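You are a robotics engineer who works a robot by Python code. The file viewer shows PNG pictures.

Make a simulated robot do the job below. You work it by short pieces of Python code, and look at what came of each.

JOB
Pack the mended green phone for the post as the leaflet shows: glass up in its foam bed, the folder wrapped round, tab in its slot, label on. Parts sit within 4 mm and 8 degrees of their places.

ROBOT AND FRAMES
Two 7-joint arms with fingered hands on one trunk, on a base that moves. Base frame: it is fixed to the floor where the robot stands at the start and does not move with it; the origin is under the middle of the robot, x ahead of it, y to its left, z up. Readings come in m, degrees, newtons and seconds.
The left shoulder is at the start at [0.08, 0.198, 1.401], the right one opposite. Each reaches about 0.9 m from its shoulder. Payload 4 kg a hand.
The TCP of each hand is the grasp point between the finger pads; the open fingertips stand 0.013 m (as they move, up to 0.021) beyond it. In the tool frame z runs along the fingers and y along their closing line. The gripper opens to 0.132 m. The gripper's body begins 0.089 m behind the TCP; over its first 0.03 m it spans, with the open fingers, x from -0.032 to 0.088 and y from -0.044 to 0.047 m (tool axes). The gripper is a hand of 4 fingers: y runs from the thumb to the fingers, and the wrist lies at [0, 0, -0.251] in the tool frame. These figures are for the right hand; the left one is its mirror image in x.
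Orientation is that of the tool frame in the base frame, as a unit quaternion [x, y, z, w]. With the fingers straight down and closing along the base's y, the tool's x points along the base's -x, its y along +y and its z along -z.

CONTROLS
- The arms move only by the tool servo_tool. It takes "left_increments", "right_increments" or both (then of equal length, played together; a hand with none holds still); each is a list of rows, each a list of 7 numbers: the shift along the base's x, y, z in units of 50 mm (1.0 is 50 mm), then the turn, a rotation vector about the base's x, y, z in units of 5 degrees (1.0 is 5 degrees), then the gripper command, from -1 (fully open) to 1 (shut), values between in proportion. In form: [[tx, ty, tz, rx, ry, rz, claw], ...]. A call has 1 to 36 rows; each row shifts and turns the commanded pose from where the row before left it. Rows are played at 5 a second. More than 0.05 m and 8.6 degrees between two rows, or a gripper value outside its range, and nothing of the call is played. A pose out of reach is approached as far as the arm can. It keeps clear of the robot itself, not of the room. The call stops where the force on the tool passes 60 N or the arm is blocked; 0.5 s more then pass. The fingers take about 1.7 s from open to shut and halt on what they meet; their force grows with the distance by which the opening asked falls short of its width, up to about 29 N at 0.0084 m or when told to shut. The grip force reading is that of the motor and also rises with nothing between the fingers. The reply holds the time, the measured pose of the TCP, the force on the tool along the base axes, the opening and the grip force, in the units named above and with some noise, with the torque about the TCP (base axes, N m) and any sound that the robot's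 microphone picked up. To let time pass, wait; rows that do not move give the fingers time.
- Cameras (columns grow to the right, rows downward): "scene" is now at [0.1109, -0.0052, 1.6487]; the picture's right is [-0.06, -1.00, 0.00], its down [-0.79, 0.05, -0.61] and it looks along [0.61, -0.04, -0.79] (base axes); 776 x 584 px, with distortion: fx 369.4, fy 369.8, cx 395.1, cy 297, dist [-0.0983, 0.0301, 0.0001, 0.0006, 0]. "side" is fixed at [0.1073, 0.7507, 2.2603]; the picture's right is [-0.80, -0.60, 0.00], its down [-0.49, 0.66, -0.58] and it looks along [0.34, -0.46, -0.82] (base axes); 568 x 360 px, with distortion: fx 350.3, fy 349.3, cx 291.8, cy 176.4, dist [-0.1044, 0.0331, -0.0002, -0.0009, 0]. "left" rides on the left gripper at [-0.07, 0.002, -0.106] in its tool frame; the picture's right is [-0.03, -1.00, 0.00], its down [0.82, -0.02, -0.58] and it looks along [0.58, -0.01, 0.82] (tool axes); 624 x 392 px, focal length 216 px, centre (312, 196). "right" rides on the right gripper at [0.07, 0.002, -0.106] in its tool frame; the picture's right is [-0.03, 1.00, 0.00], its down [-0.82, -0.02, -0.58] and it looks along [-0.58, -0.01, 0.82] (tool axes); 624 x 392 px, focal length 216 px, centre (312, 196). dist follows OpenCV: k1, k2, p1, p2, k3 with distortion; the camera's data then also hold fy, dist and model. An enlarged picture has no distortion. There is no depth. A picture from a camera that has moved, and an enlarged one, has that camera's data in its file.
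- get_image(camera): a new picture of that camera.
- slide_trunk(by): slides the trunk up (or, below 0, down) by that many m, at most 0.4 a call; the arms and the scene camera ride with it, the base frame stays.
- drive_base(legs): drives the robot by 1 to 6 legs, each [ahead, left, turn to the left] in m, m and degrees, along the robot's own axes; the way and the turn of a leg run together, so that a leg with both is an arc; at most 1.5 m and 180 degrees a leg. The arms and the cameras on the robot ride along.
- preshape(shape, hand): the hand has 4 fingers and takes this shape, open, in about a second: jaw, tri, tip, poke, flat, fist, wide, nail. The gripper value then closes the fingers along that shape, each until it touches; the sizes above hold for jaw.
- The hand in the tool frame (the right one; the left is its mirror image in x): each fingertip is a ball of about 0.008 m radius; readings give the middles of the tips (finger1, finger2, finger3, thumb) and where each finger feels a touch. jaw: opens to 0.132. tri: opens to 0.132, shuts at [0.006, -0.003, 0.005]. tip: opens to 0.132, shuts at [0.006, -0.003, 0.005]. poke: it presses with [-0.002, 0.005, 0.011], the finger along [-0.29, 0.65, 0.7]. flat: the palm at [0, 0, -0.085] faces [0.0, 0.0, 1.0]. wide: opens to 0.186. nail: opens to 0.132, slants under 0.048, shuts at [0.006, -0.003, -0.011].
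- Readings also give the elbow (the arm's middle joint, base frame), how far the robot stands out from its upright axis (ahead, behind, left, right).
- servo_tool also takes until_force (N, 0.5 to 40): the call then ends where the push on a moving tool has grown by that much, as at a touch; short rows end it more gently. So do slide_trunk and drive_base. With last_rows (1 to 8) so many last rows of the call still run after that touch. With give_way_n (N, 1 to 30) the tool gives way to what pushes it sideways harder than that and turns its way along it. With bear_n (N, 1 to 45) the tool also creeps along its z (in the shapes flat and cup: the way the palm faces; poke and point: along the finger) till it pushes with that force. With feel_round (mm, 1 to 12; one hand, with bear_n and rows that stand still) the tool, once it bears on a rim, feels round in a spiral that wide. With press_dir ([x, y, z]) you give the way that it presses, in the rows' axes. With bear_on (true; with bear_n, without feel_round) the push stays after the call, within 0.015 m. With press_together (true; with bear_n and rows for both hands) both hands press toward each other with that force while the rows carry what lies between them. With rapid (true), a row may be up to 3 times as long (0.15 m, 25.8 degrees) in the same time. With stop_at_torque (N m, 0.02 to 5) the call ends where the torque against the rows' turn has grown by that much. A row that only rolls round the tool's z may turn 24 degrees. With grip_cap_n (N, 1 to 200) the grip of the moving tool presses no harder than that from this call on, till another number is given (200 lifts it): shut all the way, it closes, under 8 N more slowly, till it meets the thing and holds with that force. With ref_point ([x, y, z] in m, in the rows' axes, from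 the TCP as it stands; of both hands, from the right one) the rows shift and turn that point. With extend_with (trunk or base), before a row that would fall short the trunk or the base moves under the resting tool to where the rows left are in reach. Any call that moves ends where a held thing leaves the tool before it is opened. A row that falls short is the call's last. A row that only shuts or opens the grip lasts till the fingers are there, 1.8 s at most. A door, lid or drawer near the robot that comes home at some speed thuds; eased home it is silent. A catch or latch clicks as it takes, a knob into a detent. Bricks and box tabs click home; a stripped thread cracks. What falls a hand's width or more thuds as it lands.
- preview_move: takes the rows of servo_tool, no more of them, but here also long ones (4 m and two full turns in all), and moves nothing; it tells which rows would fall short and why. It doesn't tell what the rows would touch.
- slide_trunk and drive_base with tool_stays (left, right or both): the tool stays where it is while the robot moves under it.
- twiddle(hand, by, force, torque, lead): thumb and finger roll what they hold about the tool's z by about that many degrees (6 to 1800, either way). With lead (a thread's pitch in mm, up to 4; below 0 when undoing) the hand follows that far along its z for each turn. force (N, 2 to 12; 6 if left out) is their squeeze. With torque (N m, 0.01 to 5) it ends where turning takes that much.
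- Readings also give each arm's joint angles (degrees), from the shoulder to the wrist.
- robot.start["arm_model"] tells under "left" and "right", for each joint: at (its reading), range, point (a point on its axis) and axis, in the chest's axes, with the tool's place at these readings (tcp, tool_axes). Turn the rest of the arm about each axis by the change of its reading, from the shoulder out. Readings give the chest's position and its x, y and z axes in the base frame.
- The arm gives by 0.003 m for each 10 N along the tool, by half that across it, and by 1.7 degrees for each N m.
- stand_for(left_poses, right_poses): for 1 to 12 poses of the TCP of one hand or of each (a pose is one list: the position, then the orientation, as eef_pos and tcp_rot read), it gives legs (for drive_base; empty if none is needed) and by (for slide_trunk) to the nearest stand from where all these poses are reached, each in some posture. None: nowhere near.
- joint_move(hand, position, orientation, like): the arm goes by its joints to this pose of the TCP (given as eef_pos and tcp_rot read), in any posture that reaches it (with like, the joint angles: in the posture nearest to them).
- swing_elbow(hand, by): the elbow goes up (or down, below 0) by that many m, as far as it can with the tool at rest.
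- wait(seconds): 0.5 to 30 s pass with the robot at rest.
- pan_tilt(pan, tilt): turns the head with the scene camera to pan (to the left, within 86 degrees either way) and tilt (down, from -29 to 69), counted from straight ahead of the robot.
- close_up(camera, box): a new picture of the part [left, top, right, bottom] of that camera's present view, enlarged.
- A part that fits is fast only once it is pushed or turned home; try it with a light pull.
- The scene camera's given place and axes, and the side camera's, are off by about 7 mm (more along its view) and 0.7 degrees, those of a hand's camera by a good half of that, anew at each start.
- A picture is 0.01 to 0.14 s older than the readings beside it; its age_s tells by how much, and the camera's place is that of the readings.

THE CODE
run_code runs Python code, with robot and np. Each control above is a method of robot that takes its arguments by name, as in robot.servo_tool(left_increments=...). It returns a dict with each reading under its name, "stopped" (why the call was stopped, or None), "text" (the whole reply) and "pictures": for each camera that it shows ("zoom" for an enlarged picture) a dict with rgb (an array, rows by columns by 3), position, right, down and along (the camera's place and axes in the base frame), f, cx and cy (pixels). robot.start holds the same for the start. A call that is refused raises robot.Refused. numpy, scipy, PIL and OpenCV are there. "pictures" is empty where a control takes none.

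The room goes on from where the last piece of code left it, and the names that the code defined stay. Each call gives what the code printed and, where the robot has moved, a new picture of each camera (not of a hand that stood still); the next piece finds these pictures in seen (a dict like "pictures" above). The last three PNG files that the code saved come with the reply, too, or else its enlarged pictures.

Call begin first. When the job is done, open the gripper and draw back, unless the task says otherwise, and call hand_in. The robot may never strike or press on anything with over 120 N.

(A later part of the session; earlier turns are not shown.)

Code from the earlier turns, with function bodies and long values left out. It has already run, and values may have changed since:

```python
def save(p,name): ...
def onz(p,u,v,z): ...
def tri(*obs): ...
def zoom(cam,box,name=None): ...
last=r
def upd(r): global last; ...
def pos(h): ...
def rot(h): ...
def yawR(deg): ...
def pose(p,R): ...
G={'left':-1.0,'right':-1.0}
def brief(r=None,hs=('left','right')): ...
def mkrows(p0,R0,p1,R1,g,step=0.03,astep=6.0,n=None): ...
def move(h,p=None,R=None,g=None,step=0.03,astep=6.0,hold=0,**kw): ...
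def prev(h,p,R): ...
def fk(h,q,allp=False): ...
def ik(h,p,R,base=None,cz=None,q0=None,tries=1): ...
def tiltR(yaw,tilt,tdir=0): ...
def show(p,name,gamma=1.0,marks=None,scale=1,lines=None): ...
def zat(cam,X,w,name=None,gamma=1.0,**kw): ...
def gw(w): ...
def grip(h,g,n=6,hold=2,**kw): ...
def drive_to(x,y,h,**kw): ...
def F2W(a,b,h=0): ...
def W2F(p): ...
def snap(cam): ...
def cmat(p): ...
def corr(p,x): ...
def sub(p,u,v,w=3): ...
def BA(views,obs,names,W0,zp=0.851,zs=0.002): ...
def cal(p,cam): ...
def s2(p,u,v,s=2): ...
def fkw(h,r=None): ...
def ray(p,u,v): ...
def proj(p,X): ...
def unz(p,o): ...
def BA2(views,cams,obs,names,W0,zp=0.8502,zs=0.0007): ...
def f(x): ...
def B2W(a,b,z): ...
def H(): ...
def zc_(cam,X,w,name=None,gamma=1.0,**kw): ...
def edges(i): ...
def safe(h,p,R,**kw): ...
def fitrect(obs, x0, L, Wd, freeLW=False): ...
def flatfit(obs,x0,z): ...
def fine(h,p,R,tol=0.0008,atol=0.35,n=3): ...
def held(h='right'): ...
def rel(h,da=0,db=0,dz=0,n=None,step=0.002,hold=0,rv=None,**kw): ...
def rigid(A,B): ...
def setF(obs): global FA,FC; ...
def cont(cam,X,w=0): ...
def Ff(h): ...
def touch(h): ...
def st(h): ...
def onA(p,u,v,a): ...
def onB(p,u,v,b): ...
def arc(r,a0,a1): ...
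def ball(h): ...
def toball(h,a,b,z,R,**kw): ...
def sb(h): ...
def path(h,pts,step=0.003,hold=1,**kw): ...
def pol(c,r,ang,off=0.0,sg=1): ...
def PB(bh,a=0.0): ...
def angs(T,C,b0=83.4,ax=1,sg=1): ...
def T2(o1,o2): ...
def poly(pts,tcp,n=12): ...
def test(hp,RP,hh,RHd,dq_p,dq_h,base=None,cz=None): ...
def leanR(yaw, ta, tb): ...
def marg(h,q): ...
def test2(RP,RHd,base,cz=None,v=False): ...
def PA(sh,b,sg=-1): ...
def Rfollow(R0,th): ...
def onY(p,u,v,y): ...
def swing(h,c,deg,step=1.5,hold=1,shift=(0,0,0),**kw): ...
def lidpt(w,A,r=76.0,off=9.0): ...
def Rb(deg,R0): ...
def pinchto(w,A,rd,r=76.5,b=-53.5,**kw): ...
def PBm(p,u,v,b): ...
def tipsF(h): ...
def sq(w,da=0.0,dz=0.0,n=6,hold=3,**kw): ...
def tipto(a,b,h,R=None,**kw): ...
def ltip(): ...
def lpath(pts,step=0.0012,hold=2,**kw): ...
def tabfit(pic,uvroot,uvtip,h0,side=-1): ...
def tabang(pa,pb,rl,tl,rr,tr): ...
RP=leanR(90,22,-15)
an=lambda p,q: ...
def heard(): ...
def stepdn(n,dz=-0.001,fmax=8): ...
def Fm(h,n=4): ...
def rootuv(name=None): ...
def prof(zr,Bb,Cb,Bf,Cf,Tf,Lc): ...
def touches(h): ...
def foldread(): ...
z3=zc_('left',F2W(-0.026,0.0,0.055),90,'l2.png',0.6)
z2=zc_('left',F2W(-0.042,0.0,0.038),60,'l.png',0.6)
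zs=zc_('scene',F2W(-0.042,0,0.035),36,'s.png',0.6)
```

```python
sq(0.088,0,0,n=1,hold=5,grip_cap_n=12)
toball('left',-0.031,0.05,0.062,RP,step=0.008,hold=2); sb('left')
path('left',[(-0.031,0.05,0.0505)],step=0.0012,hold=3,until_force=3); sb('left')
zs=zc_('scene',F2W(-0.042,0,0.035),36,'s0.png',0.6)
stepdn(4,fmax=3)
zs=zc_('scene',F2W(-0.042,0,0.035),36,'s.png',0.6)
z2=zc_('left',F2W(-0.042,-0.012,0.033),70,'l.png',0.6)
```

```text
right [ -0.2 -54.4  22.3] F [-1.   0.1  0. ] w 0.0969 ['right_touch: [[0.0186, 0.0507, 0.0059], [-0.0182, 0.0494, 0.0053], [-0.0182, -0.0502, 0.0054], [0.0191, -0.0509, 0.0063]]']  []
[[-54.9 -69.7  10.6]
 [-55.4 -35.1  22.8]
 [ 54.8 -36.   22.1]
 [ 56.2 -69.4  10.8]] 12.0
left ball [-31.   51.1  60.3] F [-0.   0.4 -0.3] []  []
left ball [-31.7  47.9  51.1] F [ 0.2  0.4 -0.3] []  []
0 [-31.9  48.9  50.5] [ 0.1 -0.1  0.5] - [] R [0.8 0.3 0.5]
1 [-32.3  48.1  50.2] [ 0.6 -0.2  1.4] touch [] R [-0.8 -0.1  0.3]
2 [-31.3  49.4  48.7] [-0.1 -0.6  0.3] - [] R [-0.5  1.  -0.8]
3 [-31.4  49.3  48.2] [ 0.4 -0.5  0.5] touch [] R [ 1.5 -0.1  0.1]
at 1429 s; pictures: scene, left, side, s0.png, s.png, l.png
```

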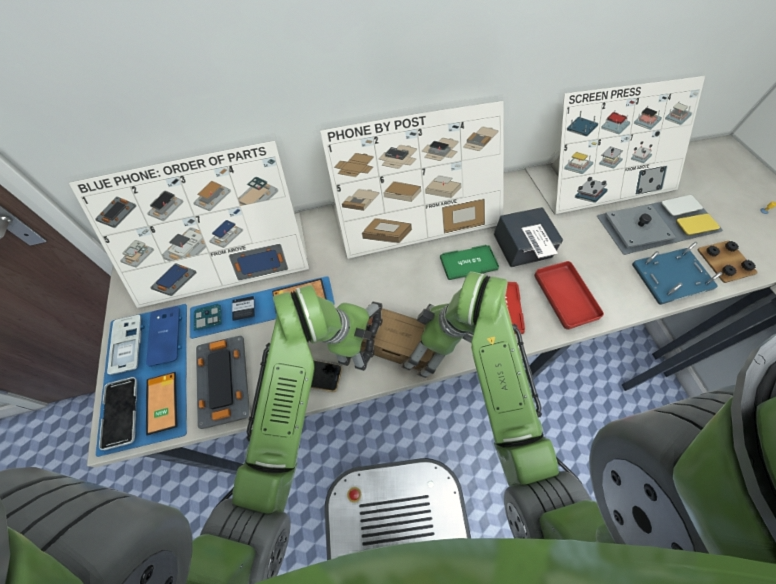

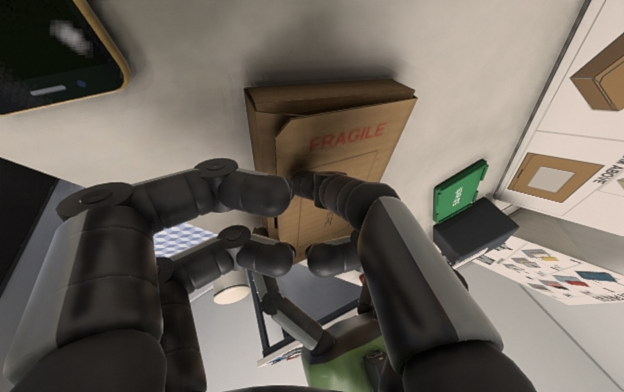

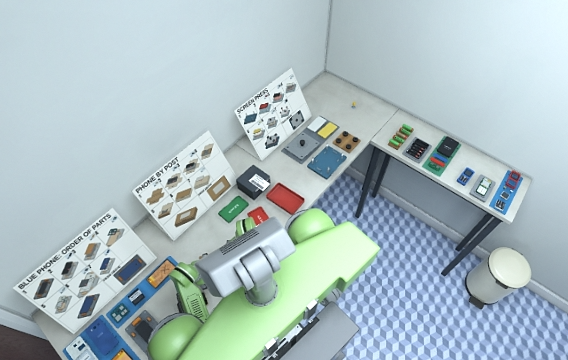

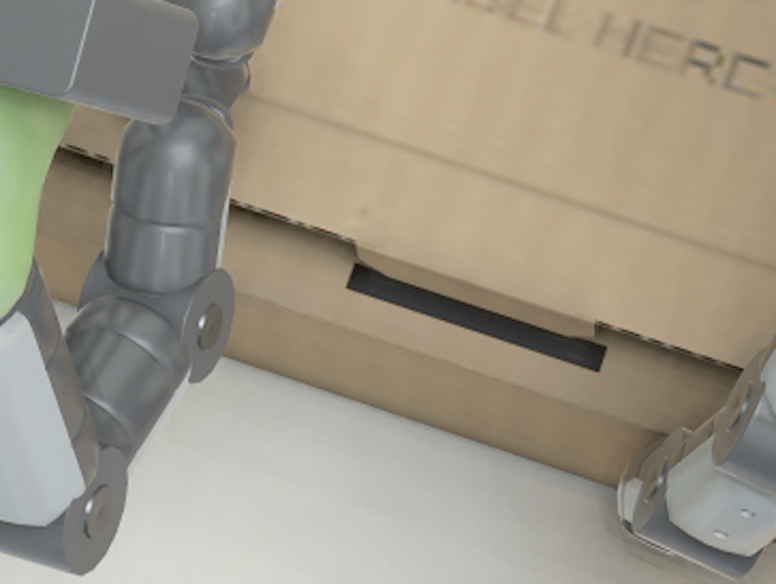

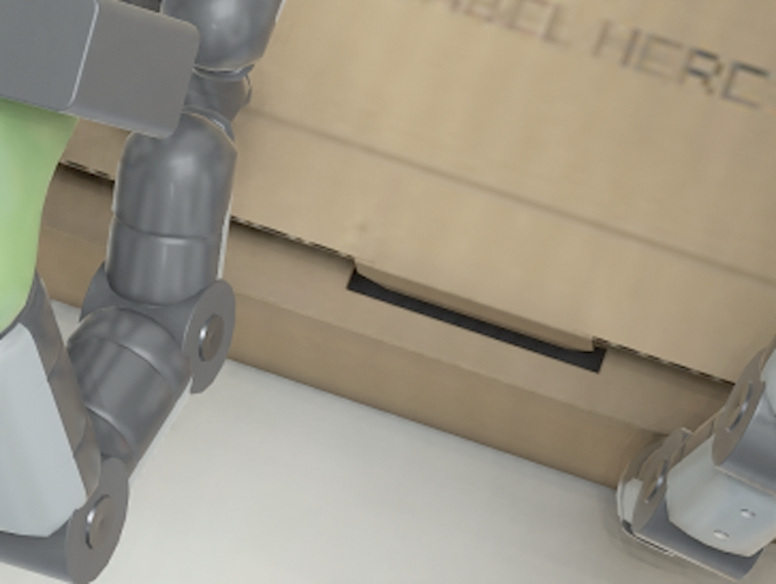

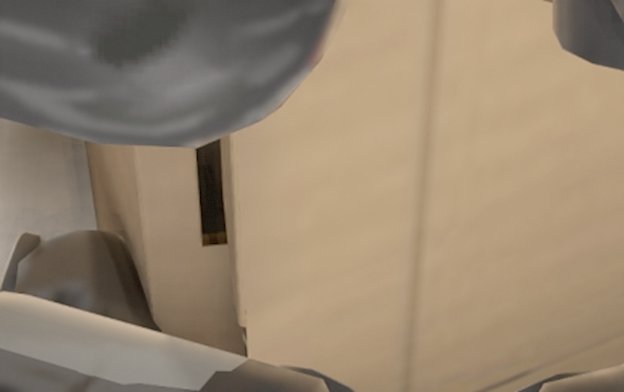

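```python
stepdn(4,fmax=3)
zs=zc_('scene',F2W(-0.042,0,0.035),36,'s.png',0.6)
z2=zc_('left',F2W(-0.042,-0.012,0.033),70,'l.png',0.6)
```

```text
0 [-32.3  48.8  46.8] [0.3 0.6 1.1] touch [] R [0.4 0.4 0. ]
1 [-32.2  49.   46.6] [0.7 0.1 0.5] touch ['heard: click'] R [ 0.1 -0.  -0.3]
2 [-32.3  49.1  46.5] [-0.1 -0.6  2.5] touch [] R [0.2 0.8 0.5]
3 [-30.7  49.5  46. ] [-1.3  0.2  3.5] touch [] R [0.2 0.1 0.6]
at 1434 s; pictures: scene, side, s.png, l.png
```

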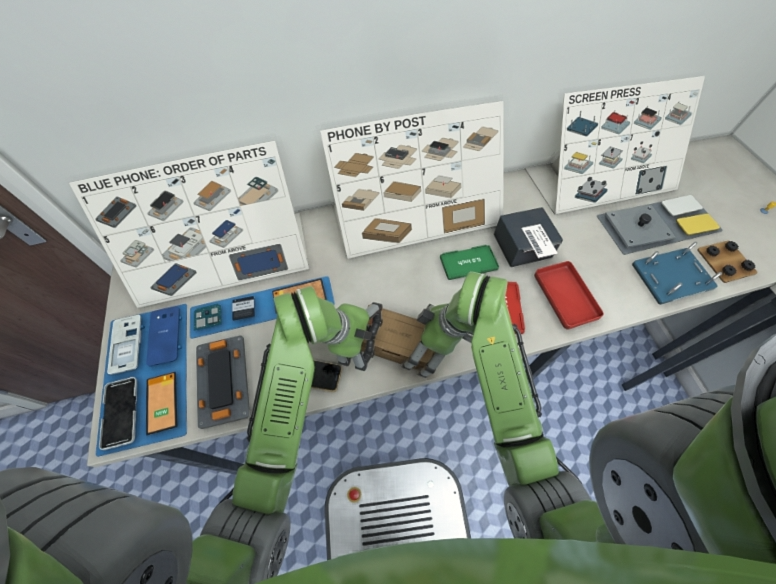

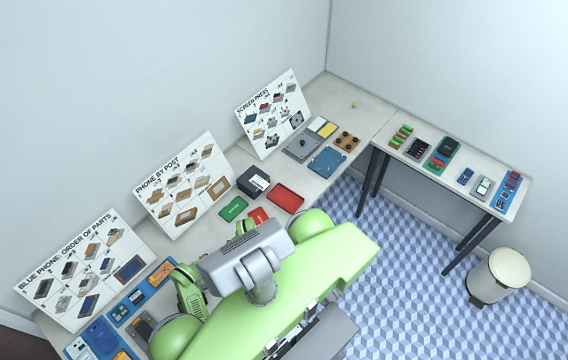

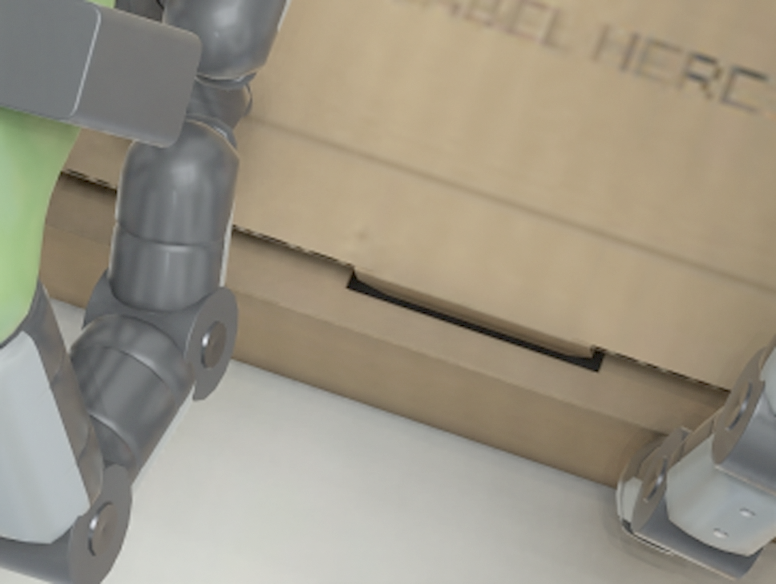

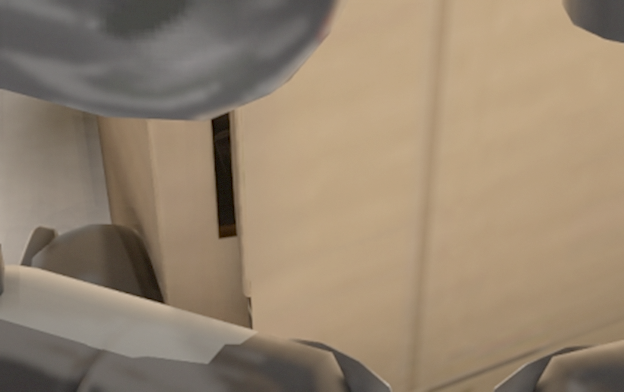

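```python
stepdn(8,fmax=8)
zs=zc_('scene',F2W(-0.042,0,0.035),36,'s.png',0.6)
z2=zc_('left',F2W(-0.042,-0.012,0.033),70,'l.png',0.6)
```

```text
0 [-31.   49.7  43.4] [-0.8 -0.3  2.9] touch [] R [ 1.  -0.1  0.1]
1 [-31.1  48.8  42.8] [-2.5 -0.5  3.3] touch ['heard: click'] R [ 0.8  0.2 -0.3]
2 [-31.6  48.7  42.7] [-0.6  0.3  3.7] touch [] R [-0.6  1.2  1. ]
3 [-31.3  51.1  41.5] [-1.2 -0.3  4. ] touch ['heard: click'] R [-0.1  0.3  0.1]
4 [-30.5  48.5  39.9] [-0.3 -0.4  4. ] touch [] R [1.2 1.2 0. ]
5 [-30.6  48.8  39.6] [-0.6  0.   4.9] touch [] R [0.7 0.2 0.9]
6 [-31.2  48.6  39.2] [-0.8  0.9  3.8] touch [] R [ 1.6 -0.4 -0.1]
7 [-30.8  48.5  39.5] [0.1 0.4 9.2] touch [] R [ 1.4 -0.3  0.1]
at 1443 s; pictures: scene, left, side, s.png, l.png
```

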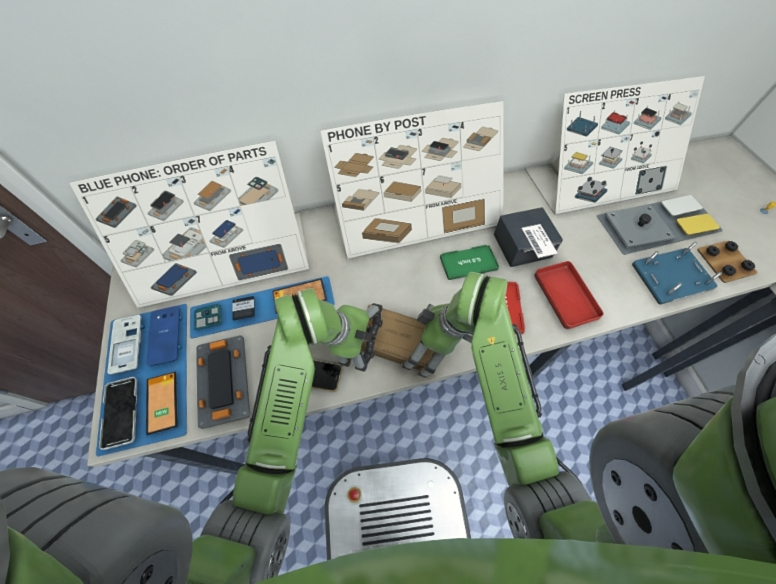

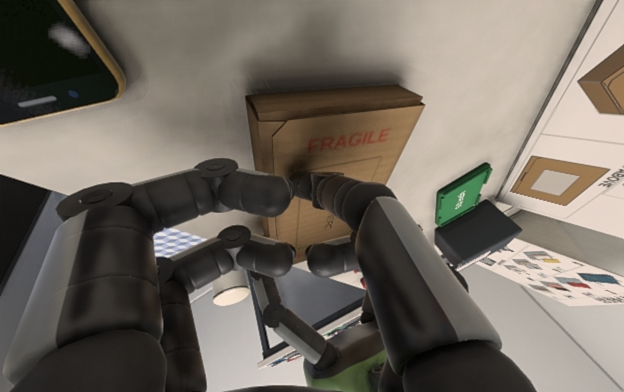

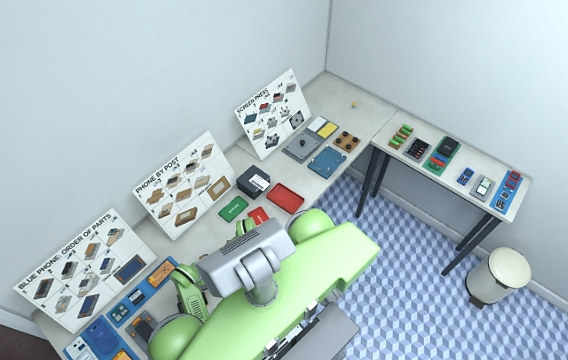

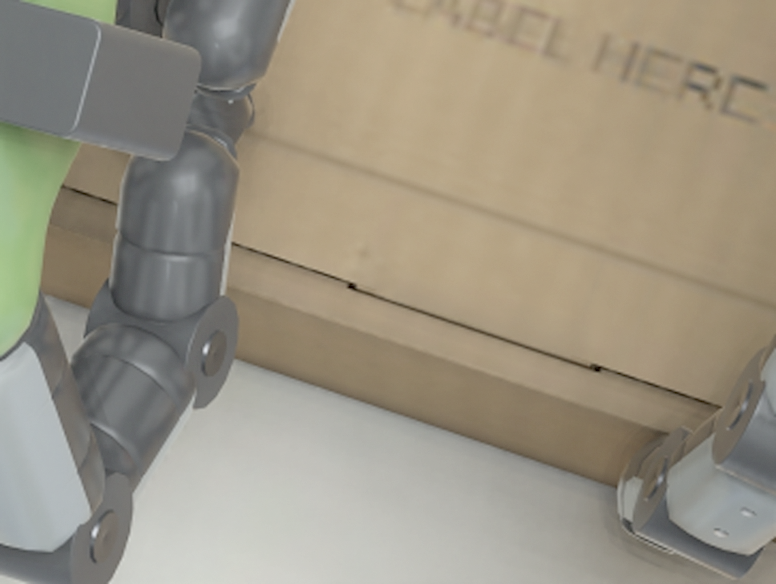

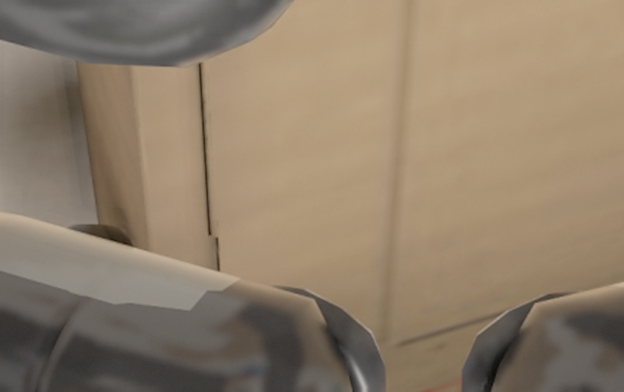

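```python
upd(robot.servo_tool(right_increments=[[0]*6+[G['right']]]*6,grip_cap_n=3)); print(heard())
sq(0.106,0,0,n=1,hold=6); print(heard(),Ff('left'))
sq(0.118,0,0,n=1,hold=6); print(heard(),Ff('left'))
for i in range(10):
    rel('left',0,0,0.001,step=0.002,hold=4)
    print(i,(ball('left')*1000).round(1),Ff('left'),'touch' if touch('left') else '-',heard())
    if i==5: zc_('scene',F2W(-0.042,0,0.035),36,'s0.png',0.6)
upd(robot.wait(seconds=5)); print(heard(),touch('left'))
zs=zc_('scene',F2W(-0.042,0,0.035),36,'s.png',0.6)
zr=zc_('right',F2W(0.0,-0.083,0.03),330,'r.png',0.6)
```

```text
[]
right [ -2.1 -54.5  21.7] F [ 0.7 -0.4 -0.6] w 0.1061 []  []
[[-62.  -69.4  10.3]
 [-63.  -35.3  22.4]
 [ 57.5 -35.7  21.4]
 [ 58.  -70.1   9.4]] 0.0
[] [-1.4  1.   8.2]
right [ -2.1 -54.6  21.8] F [ 0.5  0.  -0.3] w 0.1172 []  []
[[-69.3 -69.6  10.2]
 [-69.3 -36.6  23.4]
 [ 64.4 -35.9  22.7]
 [ 64.6 -69.   10.7]] 0.1
[] [-1.9  1.1  8.5]
0 [-31.6  48.5  37.5] [-1.8 -0.8  4.7] touch []
1 [-30.7  49.4  38.1] [-0.9 -0.6  4.4] touch []
2 [-30.8  49.6  37.8] [-0.7  0.1  2.7] touch []
3 [-31.1  49.8  38.3] [-0.3  0.3 -0.4] touch []
4 [-32.6  48.7  41.2] [-0.3 -0.4  0. ] touch []
5 [-31.   49.1  41.7] [-0.3 -0.1  1.4] touch ['heard: click']
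6 [-31.   49.6  42.8] [-1.1  0.1  0.4] - []
7 [-32.1  48.9  44.1] [0.7 0.  0.7] - []
8 [-32.2  48.8  44.5] [0.2 0.  0.9] - []
9 [-30.   49.1  45.6] [ 0.8  0.1 -1. ] - []
[] []
at 1465 s; pictures: scene, right, left, side, s0.png, s.png, r.png
```

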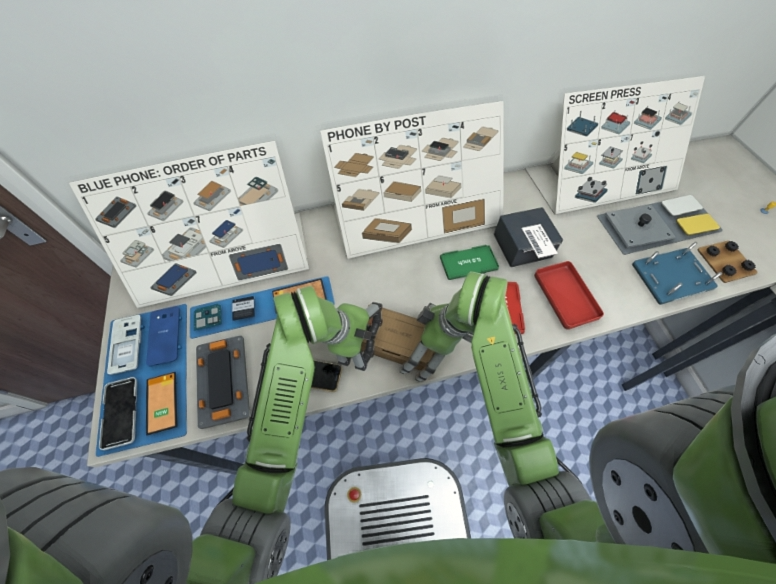

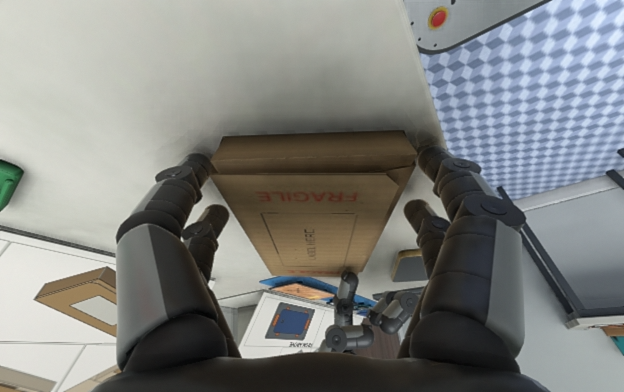

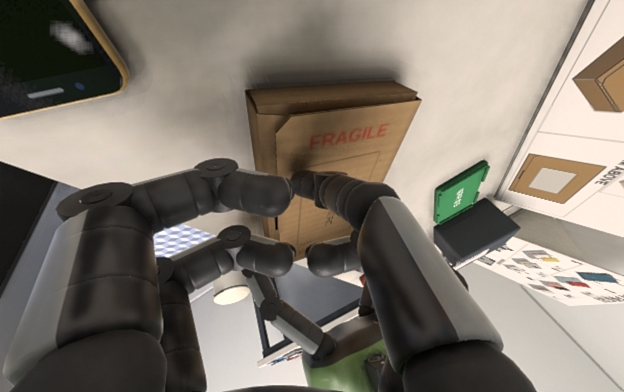

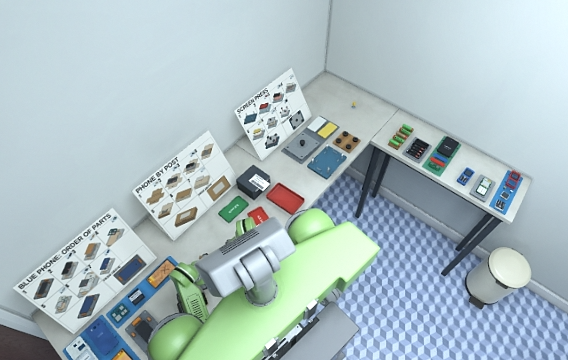

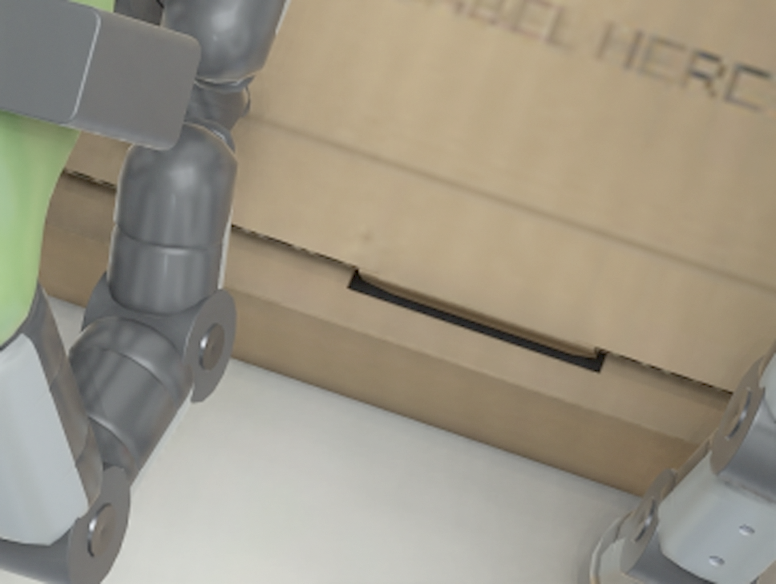

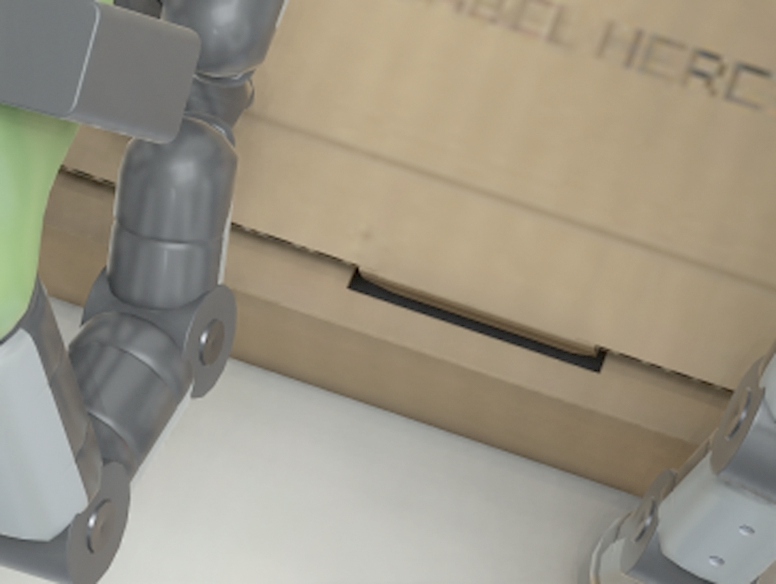

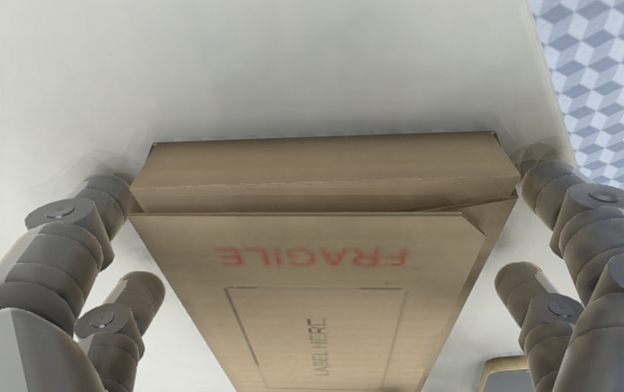

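```python
rel('left',0,0,0.02,step=0.005,hold=0)
toball('left',-0.06,0.06,0.15,RP,step=0.01,hold=2); print(heard())
sq(0.135,0.002,0,n=1,hold=3); print(heard())
move('right',pos('right')-rot('right').apply([0,0,0.06]),step=0.008,hold=0); print(heard())
move('right',F2W(0.0,-0.10,0.15),leanR(90,0,15),step=0.012,hold=2); print(heard())
upd(robot.wait(seconds=5)); print(heard())
z2=zc_('left',F2W(-0.0,0.05,0.03),200,'l.png',0.6)
zs=zc_('scene',F2W(0,0,0.025),130,'s.png',0.6)
zr=zc_('right',F2W(0.0,-0.06,0.03),200,'r.png',0.6)
```

```text
[]
right [  1.6 -54.2  21.8] F [-0.5 -0.1  0.4] w 0.1347 []  []
[[-73.3 -69.6  11.3]
 [-74.2 -36.   24.5]
 [ 77.2 -36.1  23.8]
 [ 76.7 -69.5  11.5]] 0.1
[]
[]
[]
[]
at 1479 s; pictures: scene, right, left, side, l.png, s.png, r.png
```

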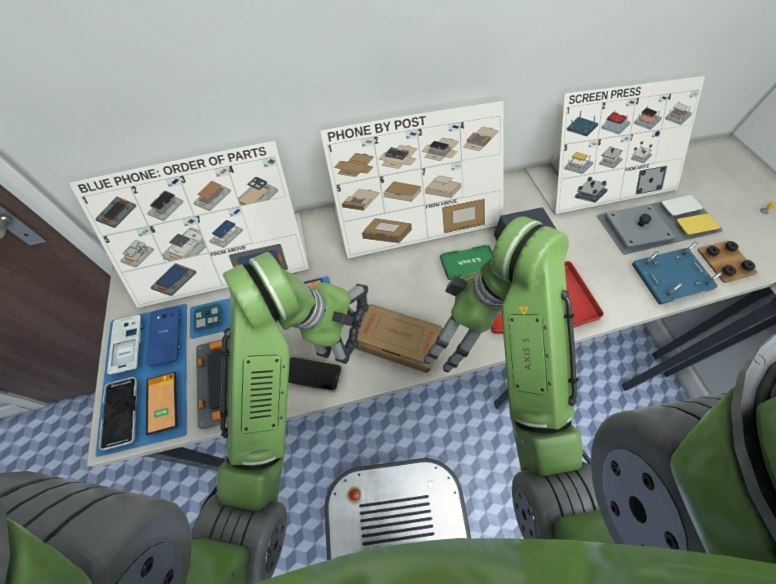

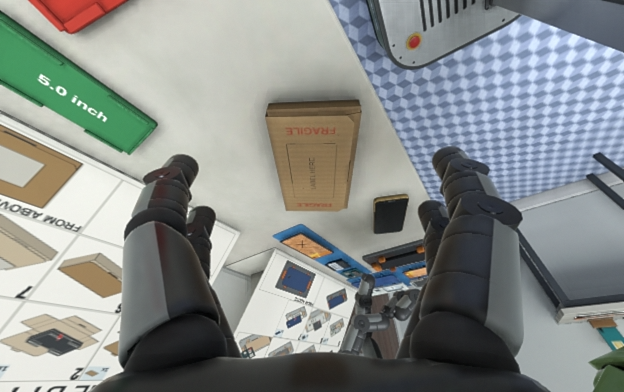

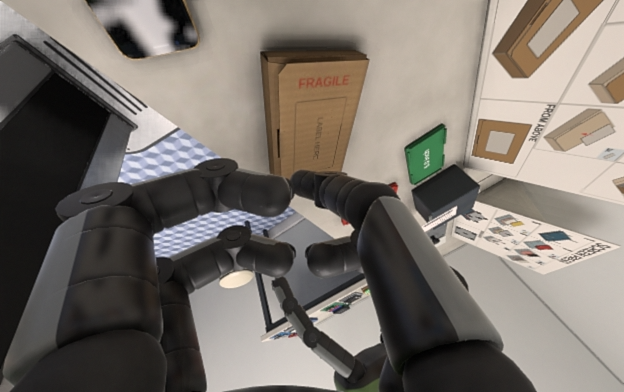

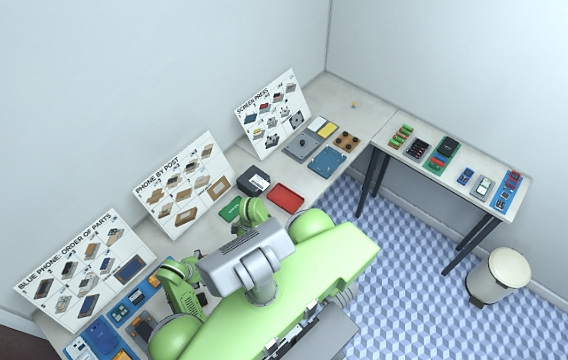

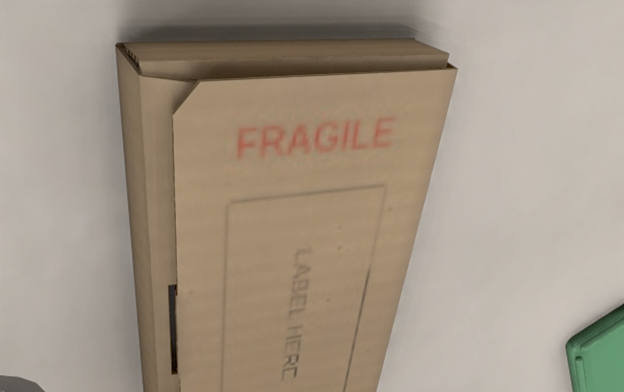

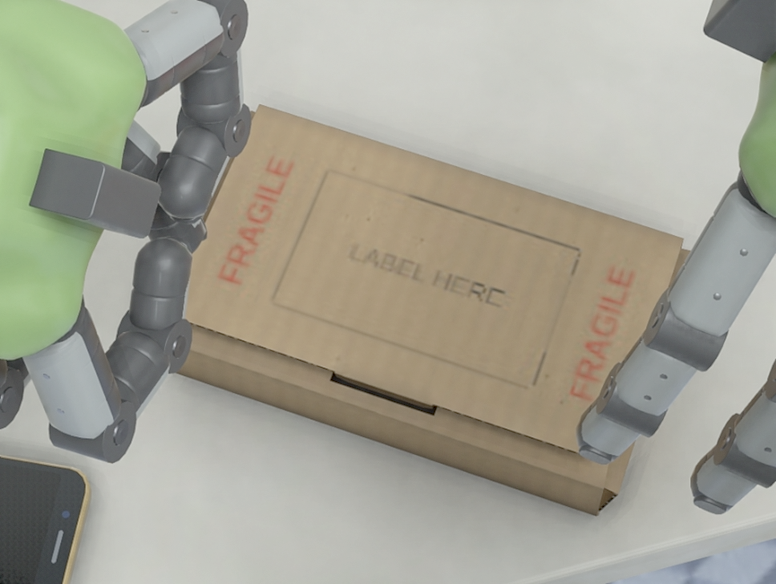

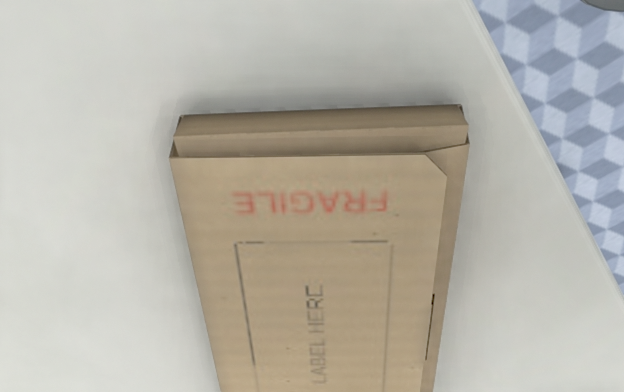

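```python
print('back L',T2((z2,457,67),(zs,260,104)))
print('back R',T2((zr,169,156),(zs,683,238)))
print('frame BL',T2((z2,386,185),(zs,328,169)),'FL',T2((z2,229,202),(zs,273,300)))
print('frame BR',T2((zr,235,242),(zs,580,251)),'FR',T2((zr,391,241),(zs,533,387)))
print('root L',T2((z2,178,292),(zs,334,371)),'root R',T2((zr,432,300),(zs,437,406)))
print('flap2 crease R',T2((zr,469,144),(zs,600,487)),'end wall top front R',T2((zr,467,123),(zs,617,492)),'base front R',T2((zr,461,104),(zs,597,516)))
print('end wall top back R',T2((zr,173,137),(zs,689,252)))
print('left end wall top back',T2((z2,448,53),(zs,254,113)))
```

```text
back L (array([50.4, 83.2, 27.6]), [0.0005, 0.0005])
back R (array([ 49.5, -82.7,  29.7]), [0.0001, 0.0001])
frame BL (array([32.4, 48.7, 30. ]), [0.0005, 0.0005]) FL (array([-24.1,  47.9,  31.5]), [0.0004, 0.0004])
frame BR (array([ 31.4, -49.1,  31.2]), [0.0002, 0.0002]) FR (array([-25.2, -49.8,  34.2]), [0.0001, 0.0001])
root L (array([-41.3,  17.9,  31.1]), [0.0008, 0.0008]) root R (array([-43. , -20.7,  33.6]), [0.0, 0.0])
flap2 crease R (array([-49.4, -82.4,  27.2]), [0.0001, 0.0001]) end wall top front R (array([-48.2, -88.3,  24.8]), [0.0001, 0.0001]) base front R (array([-50.5, -83.5,   1.5]), [0.0003, 0.0003])
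end wall top back R (array([ 48.2, -86. ,  23.5]), [0.0001, 0.0001])
left end wall top back (array([49. , 85.4, 22.3]), [0.0009, 0.0009])
at 1479 s; pictures: none, as the robot has not moved
```

```python
toball('left',-0.033,0.04,0.055,RP,step=0.01,hold=1)
path('left',[(-0.033,0.04,0.0445)],step=0.0015,hold=3,until_force=3); sb('left')
stepdn(9,fmax=3.0)
zc_('scene',F2W(-0.042,0,0.035),36,'s0.png',0.6)
for i in range(9):
    rel('left',0,0,0.001,step=0.002,hold=4)
    print('up',i,(ball('left')*1000).round(1),Ff('left'),'touch' if touch('left') else '-',heard())
upd(robot.wait(seconds=4)); print(heard(),touch('left'))
zs=zc_('scene',F2W(-0.042,0,0.035),36,'s.png',0.6)
zr=zc_('right',F2W(0.0,-0.06,0.03),200,'r.png',0.6)
```

```text
left ball [-34.1  41.3  46.2] F [ 0.1 -0.4  0.1] []  []
0 [-34.3  39.7  44.1] [ 0.8 -0.4 -0.7] - [] R [-0.3 -0.1  0. ]
1 [-34.4  39.7  43.6] [-0.8  0.   0.5] - [] R [-0.1  0.2  1. ]
2 [-33.2  40.4  42.8] [-0.3 -1.1  0.5] - [] R [-0.3  0.1 -0.7]
3 [-34.7  40.3  42.5] [-0.2  0.6 -0.3] touch [] R [ 0.4  0.6 -0.6]
4 [-34.3  41.5  41.6] [-1.  -0.2  0.8] touch ['heard: click'] R [-0.6 -0.1  0.1]
5 [-35.5  41.2  39.5] [0.1 0.4 2. ] touch ['heard: click, click'] R [-0.   0.4  0.4]
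6 [-35.1  41.   39.2] [-0.7 -0.2  0.7] touch [] R [ 0.1 -0.1 -0.7]
7 [-33.3  41.5  39.5] [-0.6  1.6  2.7] touch [] R [-0.6 -0.2  0.2]
8 [-33.2  41.8  39.3] [-2.6 -0.4  5.1] touch [] R [-1.  -0.8 -0.6]
up 0 [-34.9  40.4  38.8] [-1.1  0.   3.8] touch []
up 1 [-34.7  40.7  38.7] [ 0.4 -0.2  1.6] touch []
up 2 [-34.8  40.1  40.4] [ 1.  -0.6  0.4] touch []
up 3 [-34.1  40.9  41.4] [-0.2 -0.4  0.5] touch ['heard: click, click']
up 4 [-35.6  40.3  41.8] [-0.6  0.8  0.3] touch ['heard: click']
up 5 [-35.5  40.7  43. ] [0.3 0.7 0.4] - []
up 6 [-35.1  40.1  44.7] [ 0.5  0.1 -0.4] - []
up 7 [-34.   40.8  44.4] [0.1 0.7 0. ] - []
up 8 [-34.8  39.9  47.4] [ 0.4 -1.  -0.2] - []
[] []
at 1509 s; pictures: scene, left, side, s0.png, s.png, r.png
```

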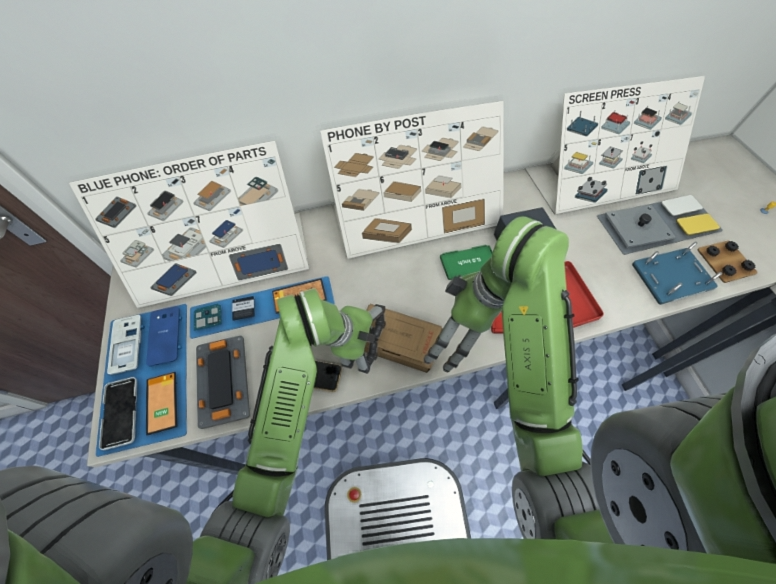

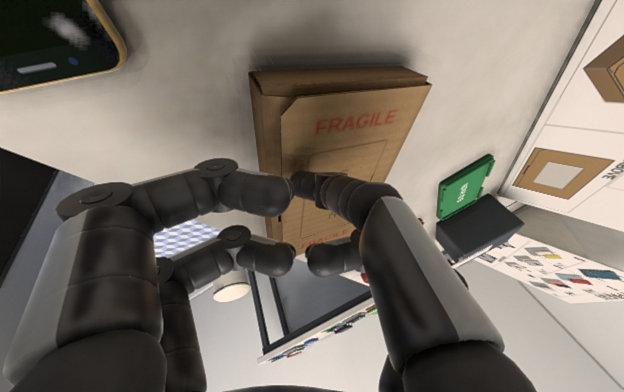

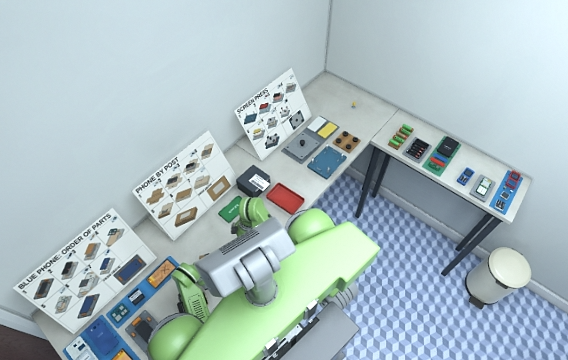

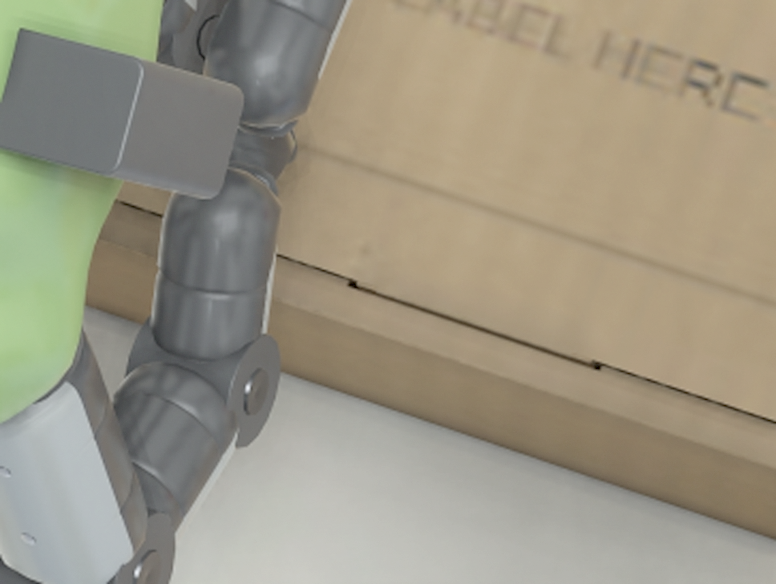

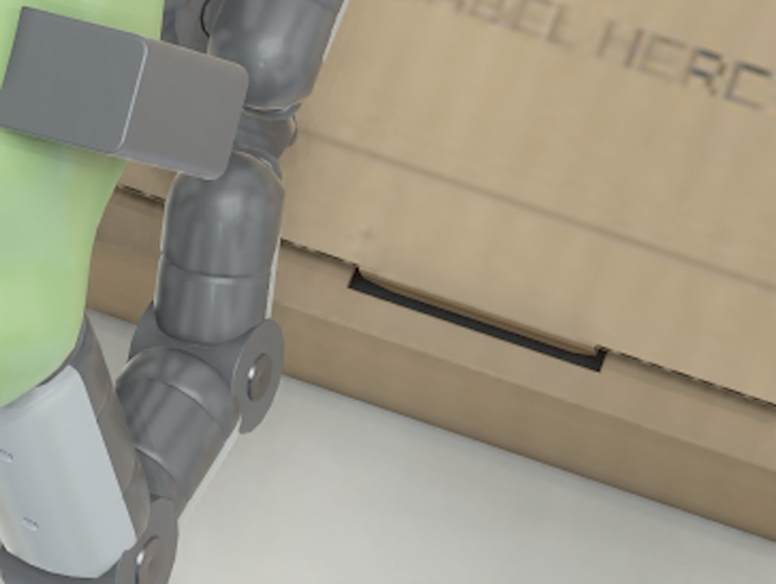

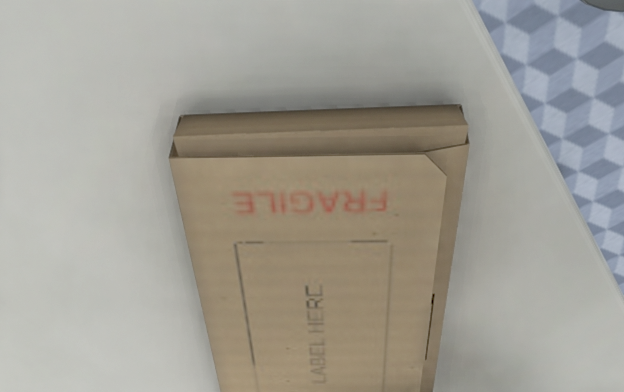

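```python
rel('left',0,0,-0.0095,step=0.001,hold=4,until_force=5); sb('left')
upd(robot.wait(seconds=30)); print(heard(),Ff('left'))
for i in range(14):
    rel('left',0,0,0.0005,step=0.002,hold=8)
    print('up',i,(ball('left')*1000).round(1),Ff('left'),'touch' if touch('left') else '-',heard())
upd(robot.wait(seconds=4)); print(heard(),touch('left'))
zs=zc_('scene',F2W(-0.042,0,0.035),36,'s.png',0.6)
```

```text
left ball [-34.   40.3  39.5] F [-0.5 -0.3  2.5] ['left_touch: [-, -, -, [-0.001, -0.0007, 0.015]]']  ['heard: click']
[] [ 0.1 -0.5  3.9]
up 0 [-33.6  40.4  39.7] [ 0.1 -0.7  3.6] touch []
up 1 [-33.7  40.4  39.5] [ 0.2 -0.1  1.7] touch []
up 2 [-33.5  40.3  39.9] [ 0.  -0.5  2.3] touch []
up 3 [-33.9  40.4  38.8] [0.9 0.2 2.8] touch []
up 4 [-33.8  41.1  39.2] [-0.   1.5  1. ] touch []
up 5 [-33.7  41.1  39.2] [-0.9  1.2  0.7] touch []
up 6 [-34.1  40.6  39.5] [ 0.2 -0.2  2. ] touch []
up 7 [-34.5  40.7  40.8] [-0.2 -1.   1.6] touch ['heard: click']
up 8 [-34.6  41.   40.6] [-0.4  0.1  0.2] touch []
up 9 [-34.   41.   42.2] [ 0.6 -0.4  1.7] touch ['heard: click']
up 10 [-33.9  41.   42.1] [-0.2 -0.4  0.4] touch []
up 11 [-34.2  39.8  43.2] [-0.2 -0.1  1. ] - []
up 12 [-34.3  39.7  43.6] [ 0.4  0.8 -0.3] - []
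up 13 [-35.6  39.1  44.5] [ 0.7  0.5 -0.1] - []
[] []
at 1573 s; pictures: scene, side, s.png
```

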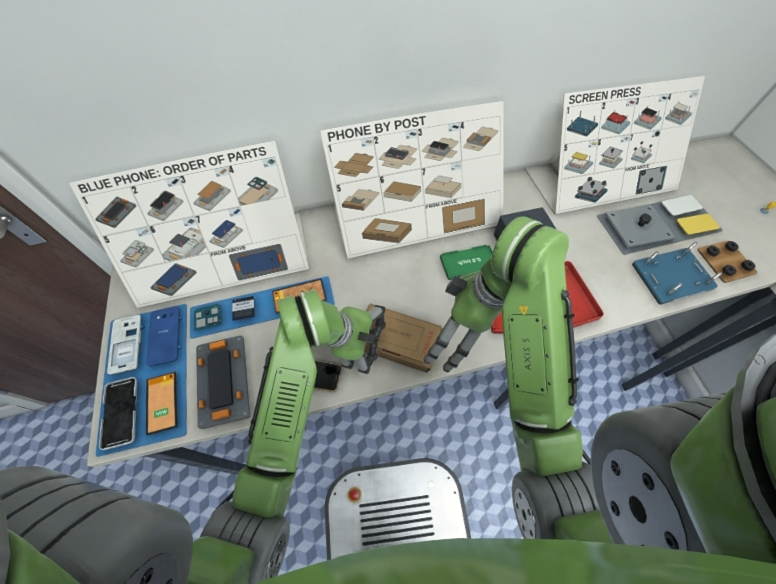

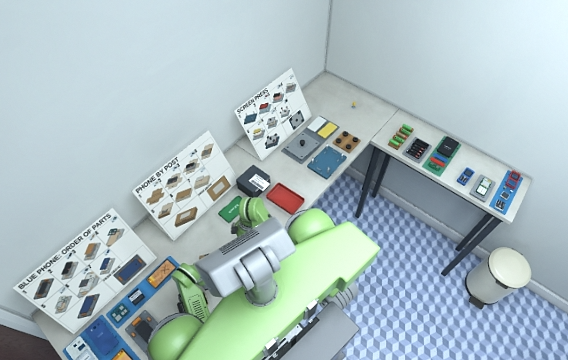

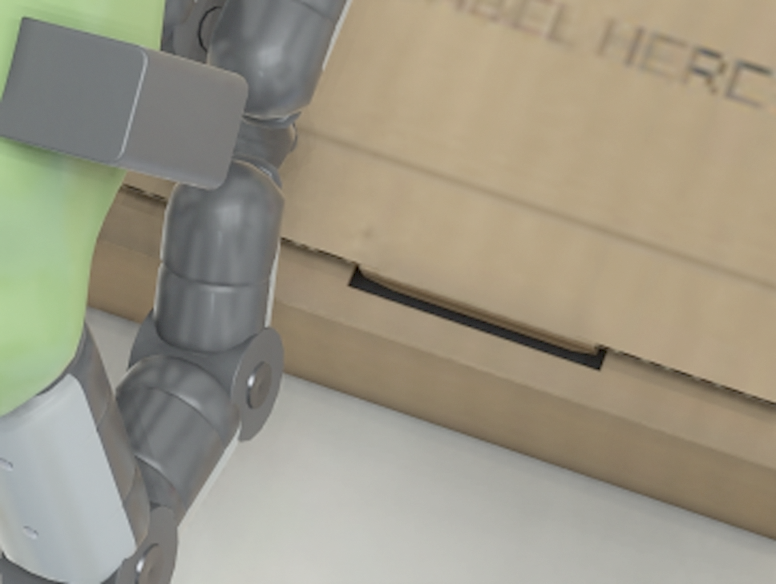

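```python
rel('left',0,0,0.03,step=0.006,hold=0)
toball('left',-0.04,0.14,0.17,RP,step=0.015,hold=1); print(heard())
safe('right',F2W(-0.03,-0.11,0.16),leanR(90,0,5),step=0.015,hold=1)
upd(robot.preshape(shape='jaw',hand='right')); G['right']=-1
print(pos('right'),last['right_joint angles'])
upd(robot.pan_tilt(pan=-30,tilt=52))
zs=zc_('scene',np.array([0.77,0.10,0.90]),130,'s.png',0.7)
zd=zc_('side',np.array([0.77,0.10,0.90]),95,'d.png',0.7)
```

```text
[]
[0.5744 0.4248 1.0114] [-9.7, -54.6, 83.8, 90.4, 114.9, 158.9, -30.6]
at 1580 s; pictures: scene, right, left, side, s.png, d.png
```

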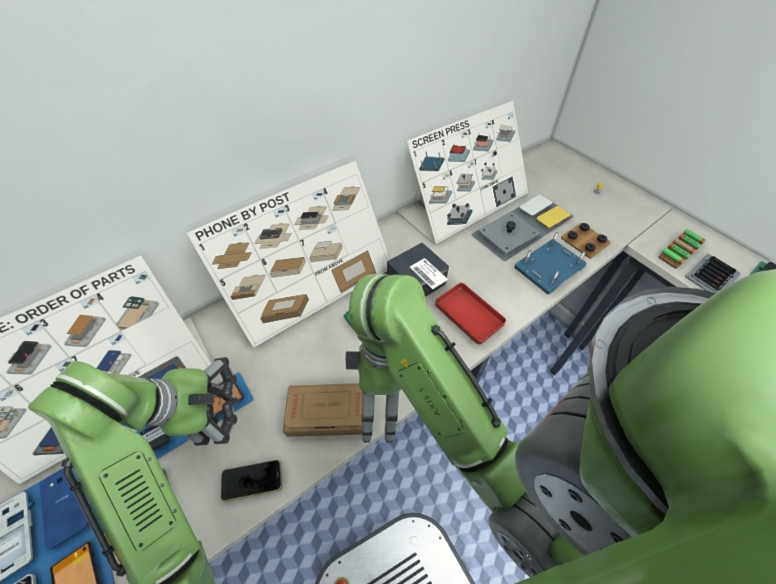

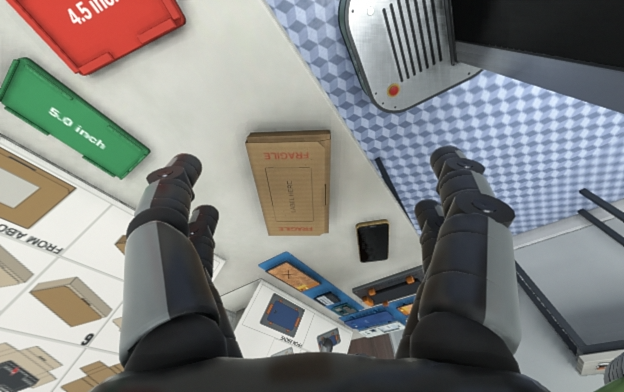

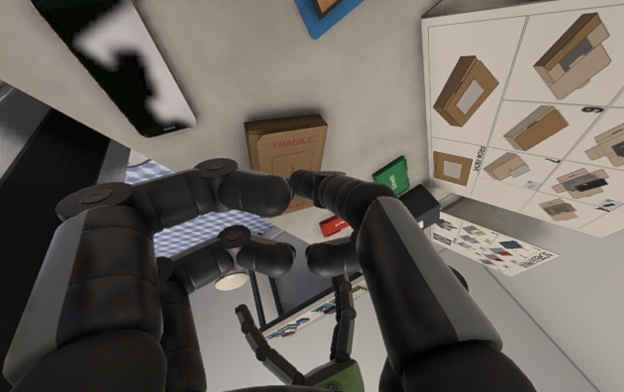

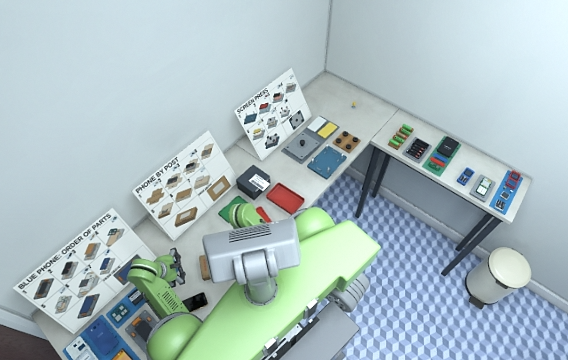

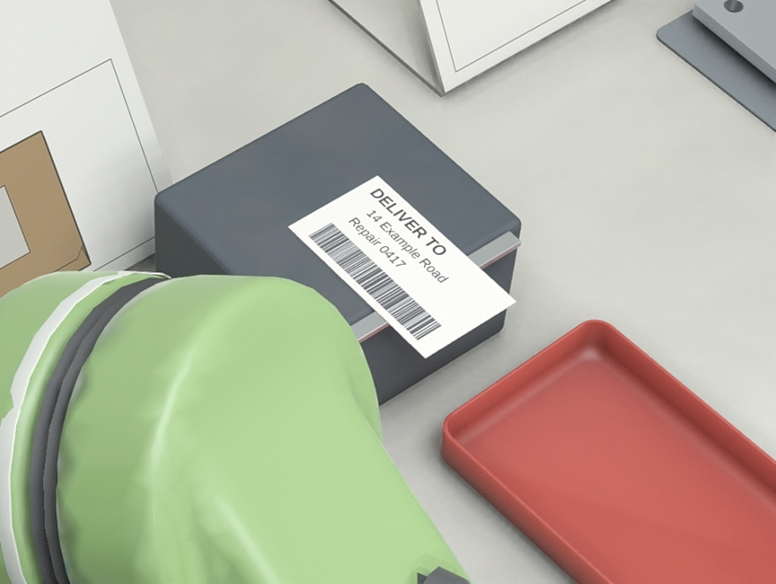

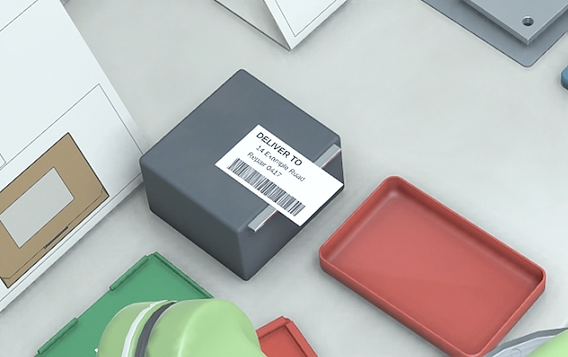

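```python
Ls=[(289,227),(378,176),(516,301),(425,359)]; Ld=[(215,165),(253,125),(343,186),(300,226)]
for a_,b_ in zip(Ls,Ld): print(tri((zs,*a_),(zd,*b_)))
Rv=tiltR(0,15,0)
print(Rv.as_matrix().round(2))
print(prev('right',np.array([0.70,0.13,1.05]),Rv)[:300])
```

```text
(array([0.8019, 0.1468, 0.9485]), [0.0015, 0.0015])
(array([0.8023, 0.0986, 0.9469]), [0.0001, 0.0001])
(array([0.7127, 0.1024, 0.9474]), [0.0026, 0.0026])
(array([0.7183, 0.1472, 0.9409]), [0.0019, 0.0019])
[[-0.97  0.    0.26]
 [ 0.    1.    0.  ]
 [-0.26  0.   -0.97]]
right hand would fall short: row 3, 4, 5, 6, 7 (row 3: the arm would meet the robot's body; short by 0.045 m and 8.0 degrees; another posture of the arm reaches the last pose; with extend_with the robot looks for a place from which the rows are in reach)
right fingertips at the last pose, as now ben
at 1580 s; pictures: scene, side
```

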